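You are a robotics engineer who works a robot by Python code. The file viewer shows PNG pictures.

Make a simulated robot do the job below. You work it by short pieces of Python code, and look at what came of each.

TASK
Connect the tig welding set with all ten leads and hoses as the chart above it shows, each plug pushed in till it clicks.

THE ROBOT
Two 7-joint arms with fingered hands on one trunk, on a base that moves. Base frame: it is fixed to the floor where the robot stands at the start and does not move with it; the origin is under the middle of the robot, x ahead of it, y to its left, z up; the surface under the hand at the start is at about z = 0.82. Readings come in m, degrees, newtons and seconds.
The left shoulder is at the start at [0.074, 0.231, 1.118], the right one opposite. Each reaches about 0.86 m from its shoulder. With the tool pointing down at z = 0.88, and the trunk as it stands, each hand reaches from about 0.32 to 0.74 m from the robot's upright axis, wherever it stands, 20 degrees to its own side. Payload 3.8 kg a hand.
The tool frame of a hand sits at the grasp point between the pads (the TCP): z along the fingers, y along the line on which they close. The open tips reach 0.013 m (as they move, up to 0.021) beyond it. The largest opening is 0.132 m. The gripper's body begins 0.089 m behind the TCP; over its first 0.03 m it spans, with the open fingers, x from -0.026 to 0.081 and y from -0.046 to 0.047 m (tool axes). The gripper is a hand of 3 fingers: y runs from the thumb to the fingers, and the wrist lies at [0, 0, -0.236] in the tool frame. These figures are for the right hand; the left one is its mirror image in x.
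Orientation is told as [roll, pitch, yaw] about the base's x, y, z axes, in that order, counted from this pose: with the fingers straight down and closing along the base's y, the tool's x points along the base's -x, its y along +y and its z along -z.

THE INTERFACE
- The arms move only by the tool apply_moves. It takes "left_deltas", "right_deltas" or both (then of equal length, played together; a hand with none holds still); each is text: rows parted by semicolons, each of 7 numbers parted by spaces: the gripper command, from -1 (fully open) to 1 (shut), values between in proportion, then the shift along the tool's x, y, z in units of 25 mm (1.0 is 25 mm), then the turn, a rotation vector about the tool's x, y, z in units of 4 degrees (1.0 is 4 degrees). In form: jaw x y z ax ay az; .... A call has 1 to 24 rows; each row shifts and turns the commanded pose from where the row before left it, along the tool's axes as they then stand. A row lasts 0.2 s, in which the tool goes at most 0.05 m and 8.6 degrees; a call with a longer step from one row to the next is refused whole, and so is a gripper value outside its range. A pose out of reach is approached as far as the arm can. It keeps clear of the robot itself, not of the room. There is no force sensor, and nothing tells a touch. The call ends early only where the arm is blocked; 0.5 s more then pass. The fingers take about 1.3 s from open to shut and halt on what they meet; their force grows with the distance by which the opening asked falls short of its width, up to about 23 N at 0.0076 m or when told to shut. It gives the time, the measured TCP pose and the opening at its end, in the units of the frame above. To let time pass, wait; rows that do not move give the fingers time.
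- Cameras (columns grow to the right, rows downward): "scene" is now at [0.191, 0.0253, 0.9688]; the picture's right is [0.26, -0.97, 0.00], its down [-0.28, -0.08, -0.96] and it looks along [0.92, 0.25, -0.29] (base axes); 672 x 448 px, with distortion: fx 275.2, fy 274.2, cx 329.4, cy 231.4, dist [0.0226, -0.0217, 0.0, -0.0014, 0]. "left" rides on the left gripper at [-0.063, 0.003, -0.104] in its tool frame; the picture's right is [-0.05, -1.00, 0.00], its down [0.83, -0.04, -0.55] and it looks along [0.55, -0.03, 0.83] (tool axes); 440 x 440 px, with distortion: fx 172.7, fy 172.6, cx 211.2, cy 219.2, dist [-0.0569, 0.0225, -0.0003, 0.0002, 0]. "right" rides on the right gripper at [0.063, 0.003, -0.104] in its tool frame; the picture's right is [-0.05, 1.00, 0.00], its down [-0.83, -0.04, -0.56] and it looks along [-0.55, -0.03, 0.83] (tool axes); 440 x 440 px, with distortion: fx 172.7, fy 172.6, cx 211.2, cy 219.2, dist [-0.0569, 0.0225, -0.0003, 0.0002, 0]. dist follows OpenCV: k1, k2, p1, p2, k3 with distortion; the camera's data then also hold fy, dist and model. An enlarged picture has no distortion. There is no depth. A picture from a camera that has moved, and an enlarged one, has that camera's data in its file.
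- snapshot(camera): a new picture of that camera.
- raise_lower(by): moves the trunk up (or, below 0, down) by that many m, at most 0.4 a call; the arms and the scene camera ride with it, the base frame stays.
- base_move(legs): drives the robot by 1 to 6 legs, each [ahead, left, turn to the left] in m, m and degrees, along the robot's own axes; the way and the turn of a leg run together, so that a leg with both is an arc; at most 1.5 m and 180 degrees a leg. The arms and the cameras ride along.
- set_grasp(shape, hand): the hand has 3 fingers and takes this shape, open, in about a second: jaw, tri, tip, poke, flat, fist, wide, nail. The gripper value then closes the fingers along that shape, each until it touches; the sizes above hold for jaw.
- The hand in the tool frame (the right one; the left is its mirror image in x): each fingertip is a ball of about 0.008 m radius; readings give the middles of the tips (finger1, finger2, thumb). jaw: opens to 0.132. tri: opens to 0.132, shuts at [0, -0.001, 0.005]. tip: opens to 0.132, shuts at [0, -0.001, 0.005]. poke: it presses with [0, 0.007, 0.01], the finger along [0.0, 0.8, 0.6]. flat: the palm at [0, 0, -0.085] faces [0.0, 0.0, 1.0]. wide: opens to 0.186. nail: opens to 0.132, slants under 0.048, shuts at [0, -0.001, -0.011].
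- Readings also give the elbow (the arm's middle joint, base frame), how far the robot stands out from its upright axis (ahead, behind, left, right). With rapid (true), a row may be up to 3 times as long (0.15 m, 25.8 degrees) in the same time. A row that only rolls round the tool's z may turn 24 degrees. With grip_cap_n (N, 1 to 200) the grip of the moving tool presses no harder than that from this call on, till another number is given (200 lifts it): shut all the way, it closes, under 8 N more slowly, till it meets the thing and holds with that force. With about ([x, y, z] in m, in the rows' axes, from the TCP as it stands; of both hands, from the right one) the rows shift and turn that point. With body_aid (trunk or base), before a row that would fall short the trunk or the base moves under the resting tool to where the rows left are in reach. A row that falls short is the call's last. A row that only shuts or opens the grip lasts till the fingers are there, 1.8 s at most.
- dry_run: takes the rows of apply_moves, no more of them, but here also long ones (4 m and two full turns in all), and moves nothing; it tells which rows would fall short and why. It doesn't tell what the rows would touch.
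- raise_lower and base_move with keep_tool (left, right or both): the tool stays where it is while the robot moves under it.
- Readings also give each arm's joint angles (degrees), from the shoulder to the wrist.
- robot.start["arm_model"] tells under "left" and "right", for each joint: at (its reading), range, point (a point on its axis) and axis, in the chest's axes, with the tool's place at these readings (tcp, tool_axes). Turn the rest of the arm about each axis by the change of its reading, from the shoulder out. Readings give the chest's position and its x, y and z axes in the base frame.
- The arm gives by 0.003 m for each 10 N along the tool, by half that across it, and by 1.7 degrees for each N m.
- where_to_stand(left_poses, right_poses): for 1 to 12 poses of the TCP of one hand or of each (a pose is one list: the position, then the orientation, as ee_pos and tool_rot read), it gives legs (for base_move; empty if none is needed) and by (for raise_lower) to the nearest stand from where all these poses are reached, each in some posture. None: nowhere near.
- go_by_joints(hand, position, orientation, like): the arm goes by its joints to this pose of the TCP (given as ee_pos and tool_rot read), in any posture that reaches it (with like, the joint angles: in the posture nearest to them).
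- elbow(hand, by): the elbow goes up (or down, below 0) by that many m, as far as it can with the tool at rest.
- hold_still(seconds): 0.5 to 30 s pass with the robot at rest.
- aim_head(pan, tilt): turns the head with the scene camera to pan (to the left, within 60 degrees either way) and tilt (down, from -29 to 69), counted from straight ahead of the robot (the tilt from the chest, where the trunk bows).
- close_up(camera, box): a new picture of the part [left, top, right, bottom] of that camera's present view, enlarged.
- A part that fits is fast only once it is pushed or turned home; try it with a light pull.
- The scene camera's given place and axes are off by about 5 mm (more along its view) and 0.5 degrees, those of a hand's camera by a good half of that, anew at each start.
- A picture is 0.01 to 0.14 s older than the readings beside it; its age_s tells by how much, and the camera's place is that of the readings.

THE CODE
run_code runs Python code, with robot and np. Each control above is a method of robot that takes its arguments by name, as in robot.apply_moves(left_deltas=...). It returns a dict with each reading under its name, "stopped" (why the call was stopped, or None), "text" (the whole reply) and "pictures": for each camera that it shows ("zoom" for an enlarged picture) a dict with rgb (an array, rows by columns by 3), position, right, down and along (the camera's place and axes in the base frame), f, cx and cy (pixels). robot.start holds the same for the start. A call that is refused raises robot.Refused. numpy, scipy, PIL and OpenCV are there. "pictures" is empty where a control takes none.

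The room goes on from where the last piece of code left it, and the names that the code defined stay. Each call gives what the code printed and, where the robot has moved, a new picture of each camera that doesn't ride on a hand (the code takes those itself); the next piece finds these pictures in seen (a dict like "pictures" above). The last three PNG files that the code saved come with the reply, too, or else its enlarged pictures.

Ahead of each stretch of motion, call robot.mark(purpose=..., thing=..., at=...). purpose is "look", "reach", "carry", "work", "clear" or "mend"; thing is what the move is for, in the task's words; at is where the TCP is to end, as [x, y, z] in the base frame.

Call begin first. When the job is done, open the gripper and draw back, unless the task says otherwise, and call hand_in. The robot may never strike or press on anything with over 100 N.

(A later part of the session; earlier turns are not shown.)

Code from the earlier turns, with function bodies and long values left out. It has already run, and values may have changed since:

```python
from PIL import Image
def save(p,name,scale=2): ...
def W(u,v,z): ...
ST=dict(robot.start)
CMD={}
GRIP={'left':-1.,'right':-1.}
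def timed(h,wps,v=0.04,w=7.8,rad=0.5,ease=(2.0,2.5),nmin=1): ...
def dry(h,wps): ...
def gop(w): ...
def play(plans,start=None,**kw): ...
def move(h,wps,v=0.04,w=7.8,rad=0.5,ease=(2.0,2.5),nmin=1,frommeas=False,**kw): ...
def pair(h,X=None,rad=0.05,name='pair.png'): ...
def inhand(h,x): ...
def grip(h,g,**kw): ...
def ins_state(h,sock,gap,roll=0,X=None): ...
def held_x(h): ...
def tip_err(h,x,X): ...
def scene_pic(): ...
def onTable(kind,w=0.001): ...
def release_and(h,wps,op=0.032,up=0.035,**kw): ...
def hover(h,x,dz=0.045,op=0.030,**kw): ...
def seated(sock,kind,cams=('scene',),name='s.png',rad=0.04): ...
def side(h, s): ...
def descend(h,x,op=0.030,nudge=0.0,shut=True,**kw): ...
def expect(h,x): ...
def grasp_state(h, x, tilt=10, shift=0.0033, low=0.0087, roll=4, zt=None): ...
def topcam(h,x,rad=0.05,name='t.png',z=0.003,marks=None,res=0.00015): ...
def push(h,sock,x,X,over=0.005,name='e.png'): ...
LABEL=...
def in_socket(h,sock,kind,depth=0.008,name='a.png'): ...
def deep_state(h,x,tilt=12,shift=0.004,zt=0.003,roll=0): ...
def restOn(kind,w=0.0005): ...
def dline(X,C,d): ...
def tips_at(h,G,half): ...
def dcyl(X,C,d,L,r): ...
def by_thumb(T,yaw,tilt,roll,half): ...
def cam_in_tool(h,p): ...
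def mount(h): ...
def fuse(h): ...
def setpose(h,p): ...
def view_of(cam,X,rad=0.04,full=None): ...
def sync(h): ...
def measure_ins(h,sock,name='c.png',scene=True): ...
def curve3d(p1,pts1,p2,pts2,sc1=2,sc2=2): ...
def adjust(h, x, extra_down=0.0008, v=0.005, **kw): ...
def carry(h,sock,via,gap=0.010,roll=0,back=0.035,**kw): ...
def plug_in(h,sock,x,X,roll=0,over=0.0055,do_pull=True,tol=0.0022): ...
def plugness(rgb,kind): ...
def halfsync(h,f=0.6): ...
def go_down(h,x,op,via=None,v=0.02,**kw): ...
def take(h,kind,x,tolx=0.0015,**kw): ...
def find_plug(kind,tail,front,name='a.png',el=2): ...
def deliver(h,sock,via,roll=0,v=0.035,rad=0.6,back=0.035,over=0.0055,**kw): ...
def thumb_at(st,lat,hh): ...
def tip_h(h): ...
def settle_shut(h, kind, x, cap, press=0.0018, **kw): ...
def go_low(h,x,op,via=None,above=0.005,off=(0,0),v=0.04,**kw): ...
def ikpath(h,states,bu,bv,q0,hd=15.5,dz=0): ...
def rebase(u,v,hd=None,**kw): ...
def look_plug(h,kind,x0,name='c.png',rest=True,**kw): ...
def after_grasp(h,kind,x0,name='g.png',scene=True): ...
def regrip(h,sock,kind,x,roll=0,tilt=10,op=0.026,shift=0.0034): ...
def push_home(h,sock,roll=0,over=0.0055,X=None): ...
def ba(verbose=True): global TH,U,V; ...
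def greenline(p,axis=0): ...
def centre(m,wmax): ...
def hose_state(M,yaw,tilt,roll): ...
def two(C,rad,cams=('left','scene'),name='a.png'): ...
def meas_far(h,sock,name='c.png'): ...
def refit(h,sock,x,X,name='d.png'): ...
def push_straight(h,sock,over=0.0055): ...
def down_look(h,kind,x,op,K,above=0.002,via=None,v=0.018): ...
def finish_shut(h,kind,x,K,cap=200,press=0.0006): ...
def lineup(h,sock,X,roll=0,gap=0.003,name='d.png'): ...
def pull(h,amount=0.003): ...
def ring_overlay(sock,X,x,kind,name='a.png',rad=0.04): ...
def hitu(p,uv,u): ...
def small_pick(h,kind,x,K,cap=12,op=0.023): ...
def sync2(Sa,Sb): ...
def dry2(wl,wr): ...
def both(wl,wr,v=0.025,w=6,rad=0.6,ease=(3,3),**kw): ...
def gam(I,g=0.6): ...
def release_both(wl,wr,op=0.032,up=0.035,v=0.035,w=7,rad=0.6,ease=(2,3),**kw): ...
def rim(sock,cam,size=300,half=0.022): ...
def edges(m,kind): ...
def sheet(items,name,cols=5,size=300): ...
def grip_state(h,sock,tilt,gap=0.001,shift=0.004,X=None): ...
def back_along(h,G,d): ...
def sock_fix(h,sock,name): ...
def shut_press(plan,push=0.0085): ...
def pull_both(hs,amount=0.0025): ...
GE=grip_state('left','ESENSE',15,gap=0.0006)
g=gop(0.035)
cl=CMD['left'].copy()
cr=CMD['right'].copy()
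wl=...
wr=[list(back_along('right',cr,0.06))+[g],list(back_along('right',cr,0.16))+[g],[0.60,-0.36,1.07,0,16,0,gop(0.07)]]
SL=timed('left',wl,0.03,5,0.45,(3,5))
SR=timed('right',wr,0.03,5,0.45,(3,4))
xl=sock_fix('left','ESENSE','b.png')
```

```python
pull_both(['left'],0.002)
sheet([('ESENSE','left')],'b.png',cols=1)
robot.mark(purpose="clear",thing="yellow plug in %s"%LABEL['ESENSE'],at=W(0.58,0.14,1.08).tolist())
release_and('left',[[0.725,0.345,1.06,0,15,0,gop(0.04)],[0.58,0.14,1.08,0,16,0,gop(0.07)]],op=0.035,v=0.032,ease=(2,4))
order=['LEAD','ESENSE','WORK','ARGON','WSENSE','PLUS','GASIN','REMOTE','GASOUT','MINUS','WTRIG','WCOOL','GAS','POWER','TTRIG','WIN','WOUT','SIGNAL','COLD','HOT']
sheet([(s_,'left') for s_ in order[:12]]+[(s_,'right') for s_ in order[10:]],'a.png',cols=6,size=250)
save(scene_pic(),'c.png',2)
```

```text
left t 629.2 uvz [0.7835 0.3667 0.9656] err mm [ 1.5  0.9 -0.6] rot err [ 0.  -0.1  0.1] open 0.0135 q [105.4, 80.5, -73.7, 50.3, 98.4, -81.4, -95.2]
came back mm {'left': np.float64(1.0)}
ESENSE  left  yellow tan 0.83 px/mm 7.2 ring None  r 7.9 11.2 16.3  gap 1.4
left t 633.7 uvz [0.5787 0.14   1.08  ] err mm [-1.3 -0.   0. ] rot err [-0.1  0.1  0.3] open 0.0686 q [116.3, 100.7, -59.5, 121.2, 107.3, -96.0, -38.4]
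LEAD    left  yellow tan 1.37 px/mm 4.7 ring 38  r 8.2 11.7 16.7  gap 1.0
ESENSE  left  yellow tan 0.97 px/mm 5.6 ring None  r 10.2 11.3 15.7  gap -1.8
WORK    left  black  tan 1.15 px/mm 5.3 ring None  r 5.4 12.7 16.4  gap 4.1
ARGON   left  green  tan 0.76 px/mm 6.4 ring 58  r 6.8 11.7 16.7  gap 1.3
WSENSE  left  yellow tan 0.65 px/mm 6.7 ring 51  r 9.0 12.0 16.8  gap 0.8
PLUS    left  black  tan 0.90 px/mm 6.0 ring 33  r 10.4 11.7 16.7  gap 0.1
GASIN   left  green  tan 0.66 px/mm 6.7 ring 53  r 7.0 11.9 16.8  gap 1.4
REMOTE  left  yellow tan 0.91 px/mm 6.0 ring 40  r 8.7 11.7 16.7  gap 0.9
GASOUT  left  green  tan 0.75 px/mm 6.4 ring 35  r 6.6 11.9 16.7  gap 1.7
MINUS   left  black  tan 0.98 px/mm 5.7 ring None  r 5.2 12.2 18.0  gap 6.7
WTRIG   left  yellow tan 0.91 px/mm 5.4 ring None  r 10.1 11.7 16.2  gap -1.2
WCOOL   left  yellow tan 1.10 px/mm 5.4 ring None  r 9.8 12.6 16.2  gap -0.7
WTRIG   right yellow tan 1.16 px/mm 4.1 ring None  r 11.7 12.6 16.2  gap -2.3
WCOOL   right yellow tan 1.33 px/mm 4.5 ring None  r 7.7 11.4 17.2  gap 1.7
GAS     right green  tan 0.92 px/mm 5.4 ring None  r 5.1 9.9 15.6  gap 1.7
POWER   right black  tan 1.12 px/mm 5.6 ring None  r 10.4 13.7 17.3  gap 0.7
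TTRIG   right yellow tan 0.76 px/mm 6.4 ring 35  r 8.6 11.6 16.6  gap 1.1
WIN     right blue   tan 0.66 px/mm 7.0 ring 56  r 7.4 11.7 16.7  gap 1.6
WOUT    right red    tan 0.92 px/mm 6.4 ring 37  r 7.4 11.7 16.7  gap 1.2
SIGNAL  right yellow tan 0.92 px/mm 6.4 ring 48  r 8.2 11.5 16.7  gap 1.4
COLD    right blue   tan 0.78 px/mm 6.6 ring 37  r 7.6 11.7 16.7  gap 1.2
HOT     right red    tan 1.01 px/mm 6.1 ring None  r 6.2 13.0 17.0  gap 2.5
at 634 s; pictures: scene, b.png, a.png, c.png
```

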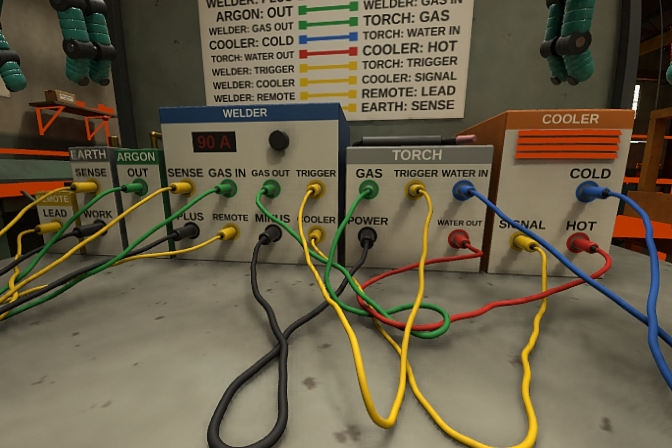

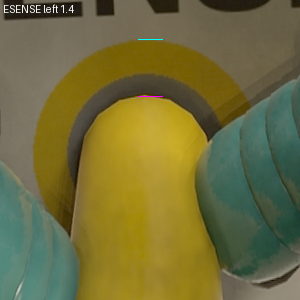

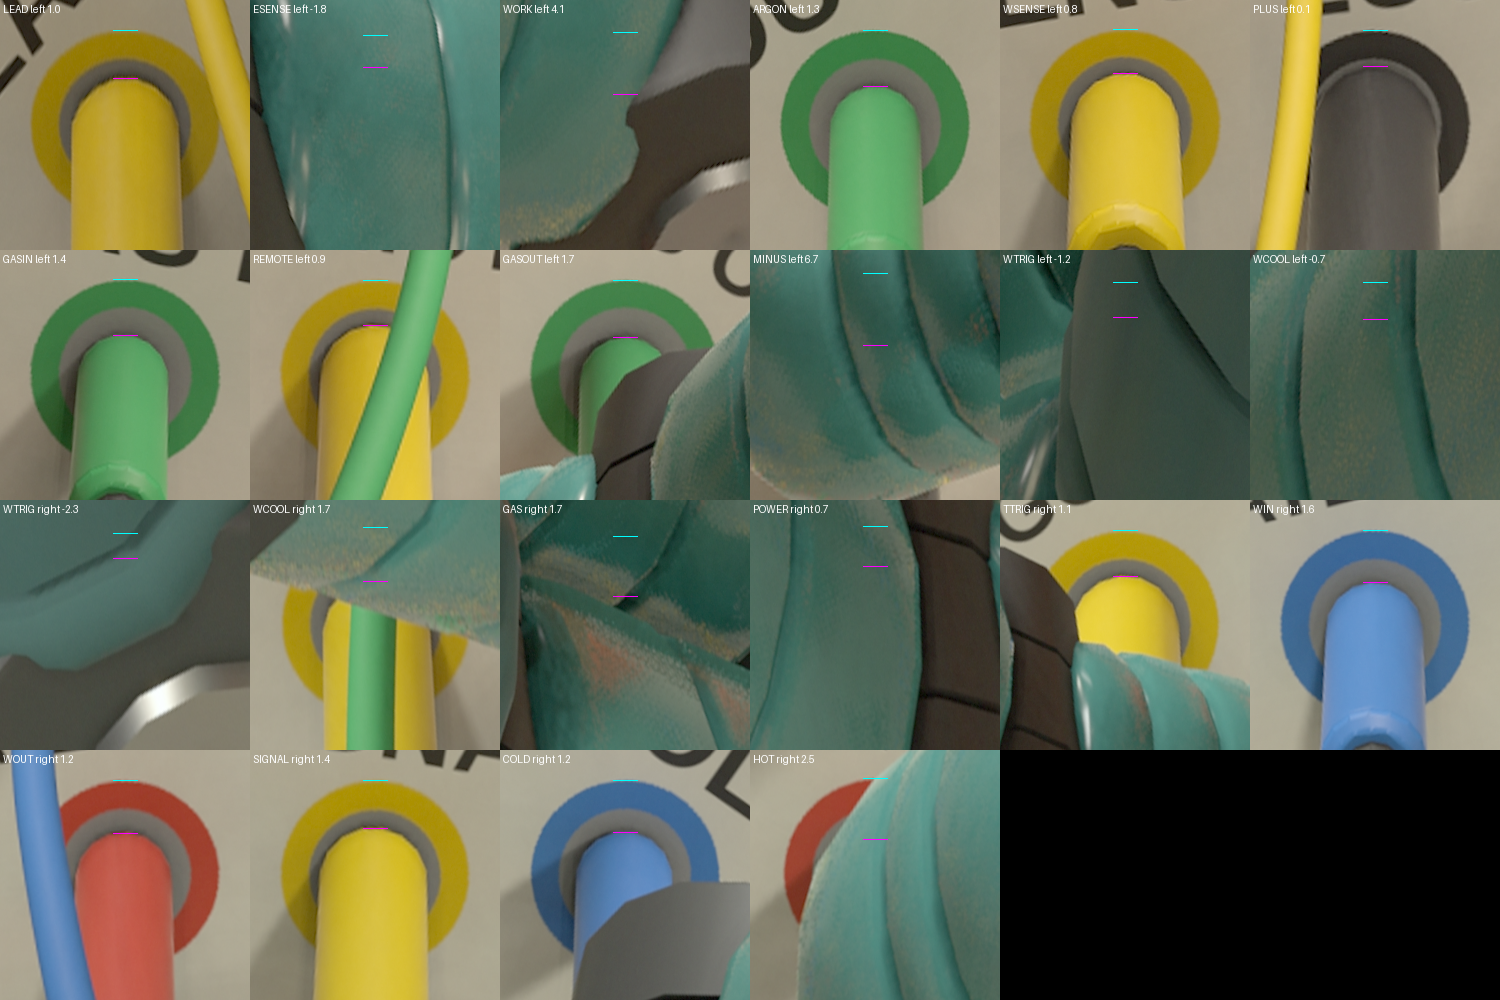

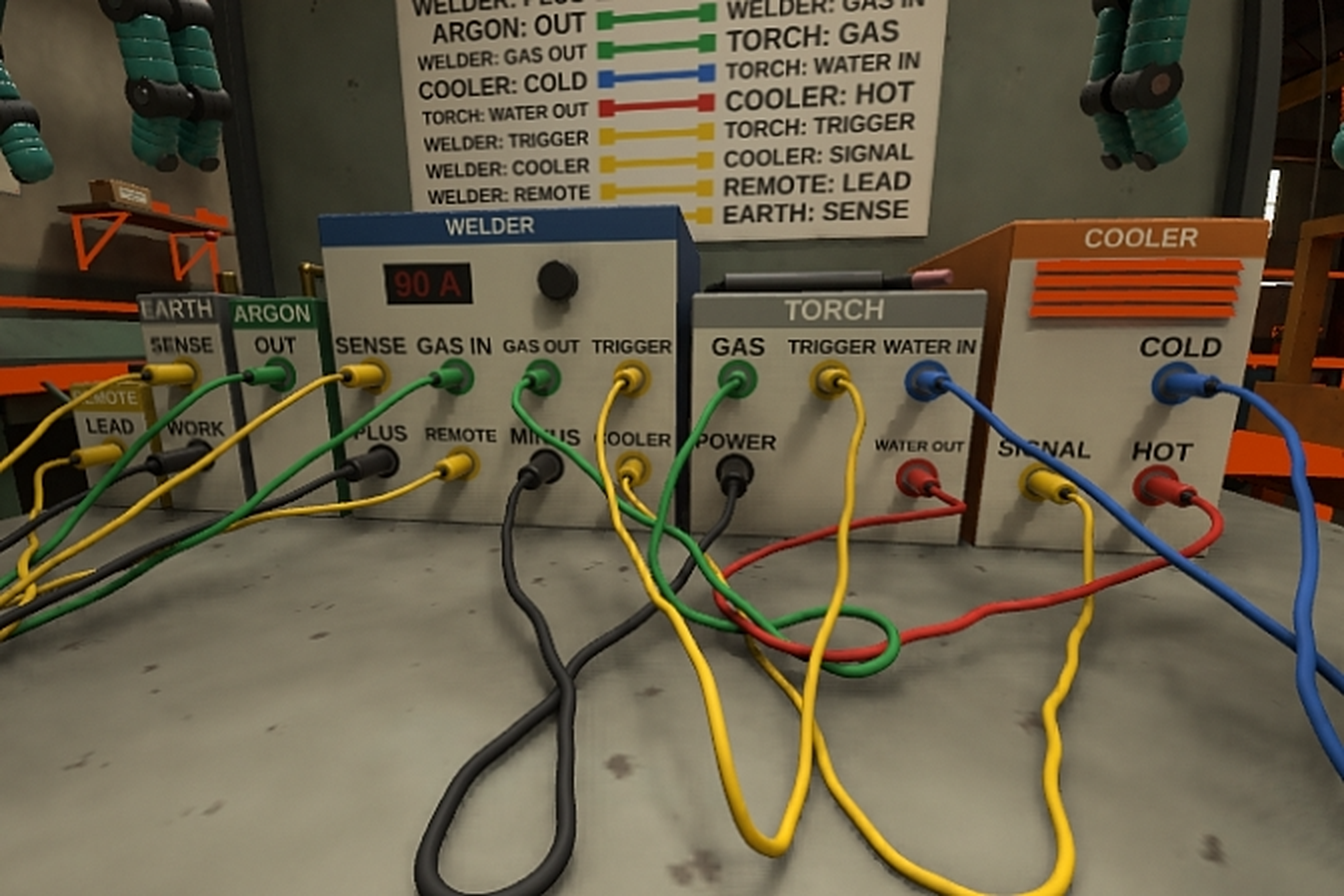

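```python
sheet([(s_,'scene') for s_ in ['ESENSE','WORK','MINUS','GASOUT','WTRIG','WCOOL','WIN','WOUT','SIGNAL','COLD','HOT','TTRIG']],'a.png',cols=6,size=250)
pl=fuse('left'); pr=fuse('right')
Image.fromarray(np.hstack([pl['rgb'][::-1,::-1],pr['rgb'][::-1,::-1]])).resize((1600,800),Image.LANCZOS).save('b.png')
print(ST['left_opening'],ST['right_opening'],CMD)
```

```text
ESENSE  scene yellow tan 1.11 px/mm 5.1 ring 36  r 8.0 11.7 16.7  gap 1.3
WORK    scene black  tan 1.13 px/mm 5.0 ring 39  r 10.2 11.1 16.5  gap 0.1
MINUS   scene black  tan 0.42 px/mm 7.0 ring 51  r 10.4 11.7 16.7  gap 0.2
GASOUT  scene green  tan 0.36 px/mm 7.0 ring 51  r 7.7 11.7 16.7  gap 0.3
WTRIG   scene yellow tan 0.20 px/mm 7.3 ring 51  r 9.1 11.7 16.7  gap 2.0
WCOOL   scene yellow tan 0.29 px/mm 7.3 ring 58  r 9.3 11.7 16.7  gap 0.7
WIN     scene blue   tan 0.32 px/mm 6.5 ring 45  r 8.2 11.6 16.7  gap 0.9
WOUT    scene red    tan 0.39 px/mm 6.7 ring 47  r 8.2 11.6 16.7  gap 0.8
SIGNAL  scene yellow tan 0.57 px/mm 6.1 ring None  r 8.4 11.1 16.1  gap 0.9
COLD    scene blue   tan 0.70 px/mm 5.4 ring 45  r 7.7 11.7 16.7  gap 1.1
HOT     scene red    tan 0.74 px/mm 5.5 ring 46  r 8.2 11.6 16.7  gap 0.4
TTRIG   scene yellow tan 0.17 px/mm 7.1 ring 42  r 9.1 11.6 16.6  gap 1.8
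0.0686 0.0692 {'right': array([ 0.6 , -0.36,  1.07,  0.  , 16.  ,  0.  ]), 'left': array([ 0.58,  0.14,  1.08,  0.  , 16.  ,  0.  ])}
at 634 s; pictures: a.png, b.png
```

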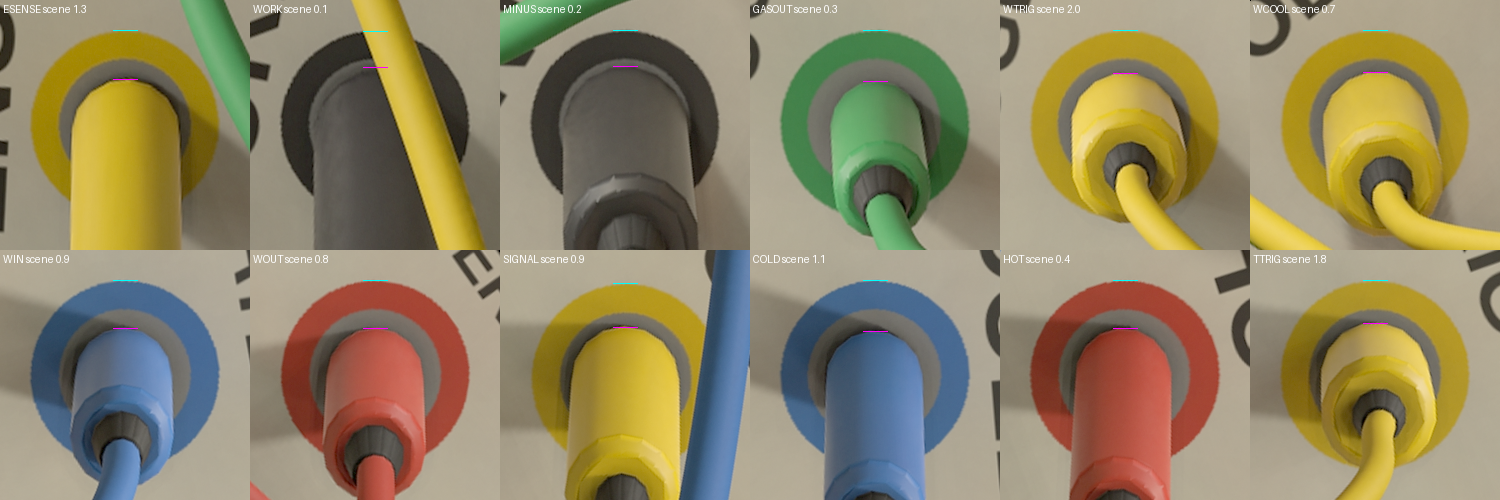

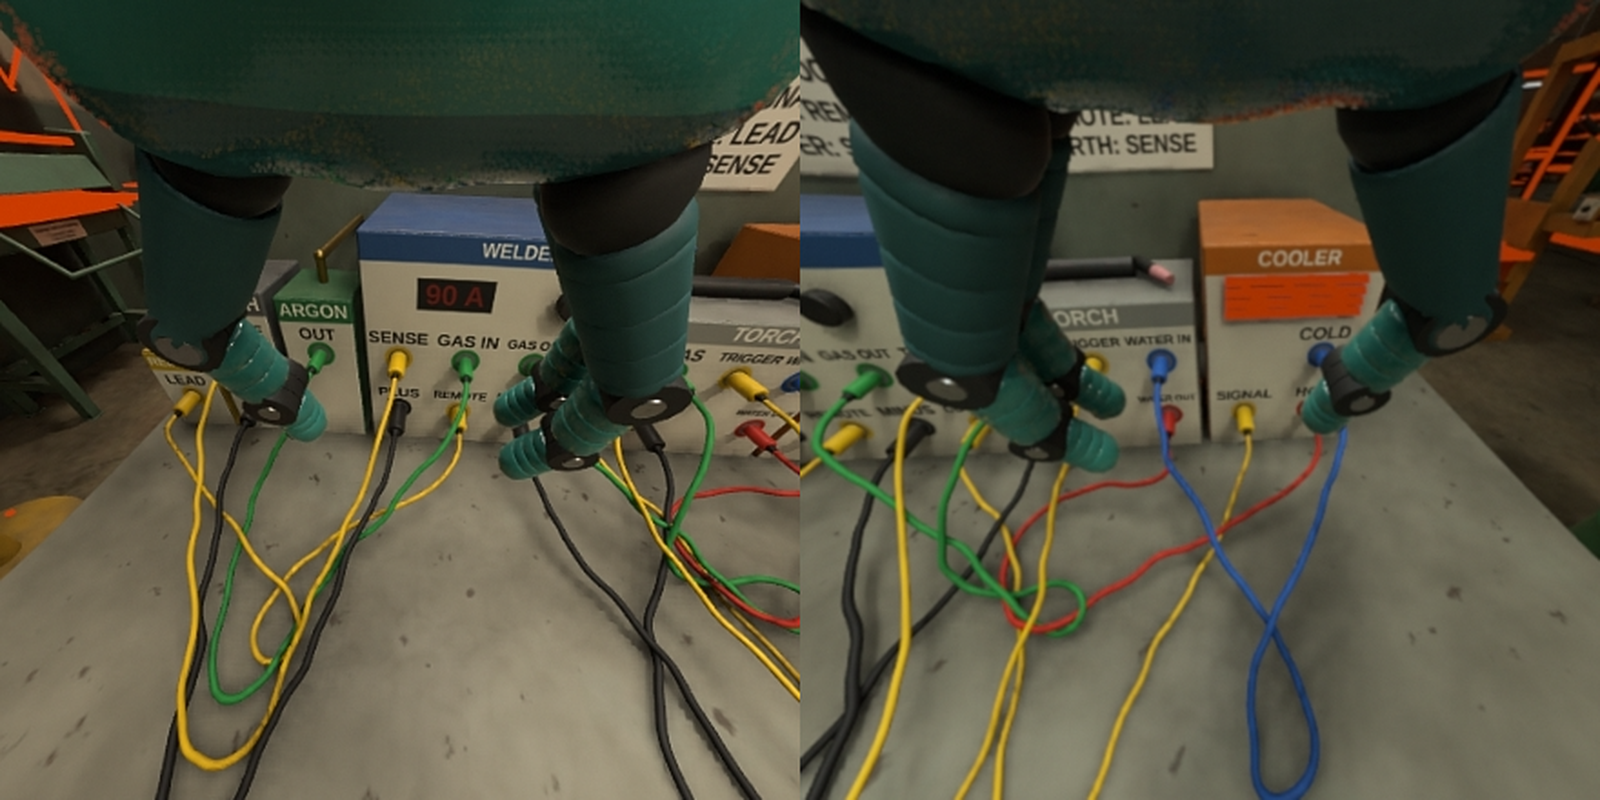

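Request:
hand_in()

```text
Handed in.
```

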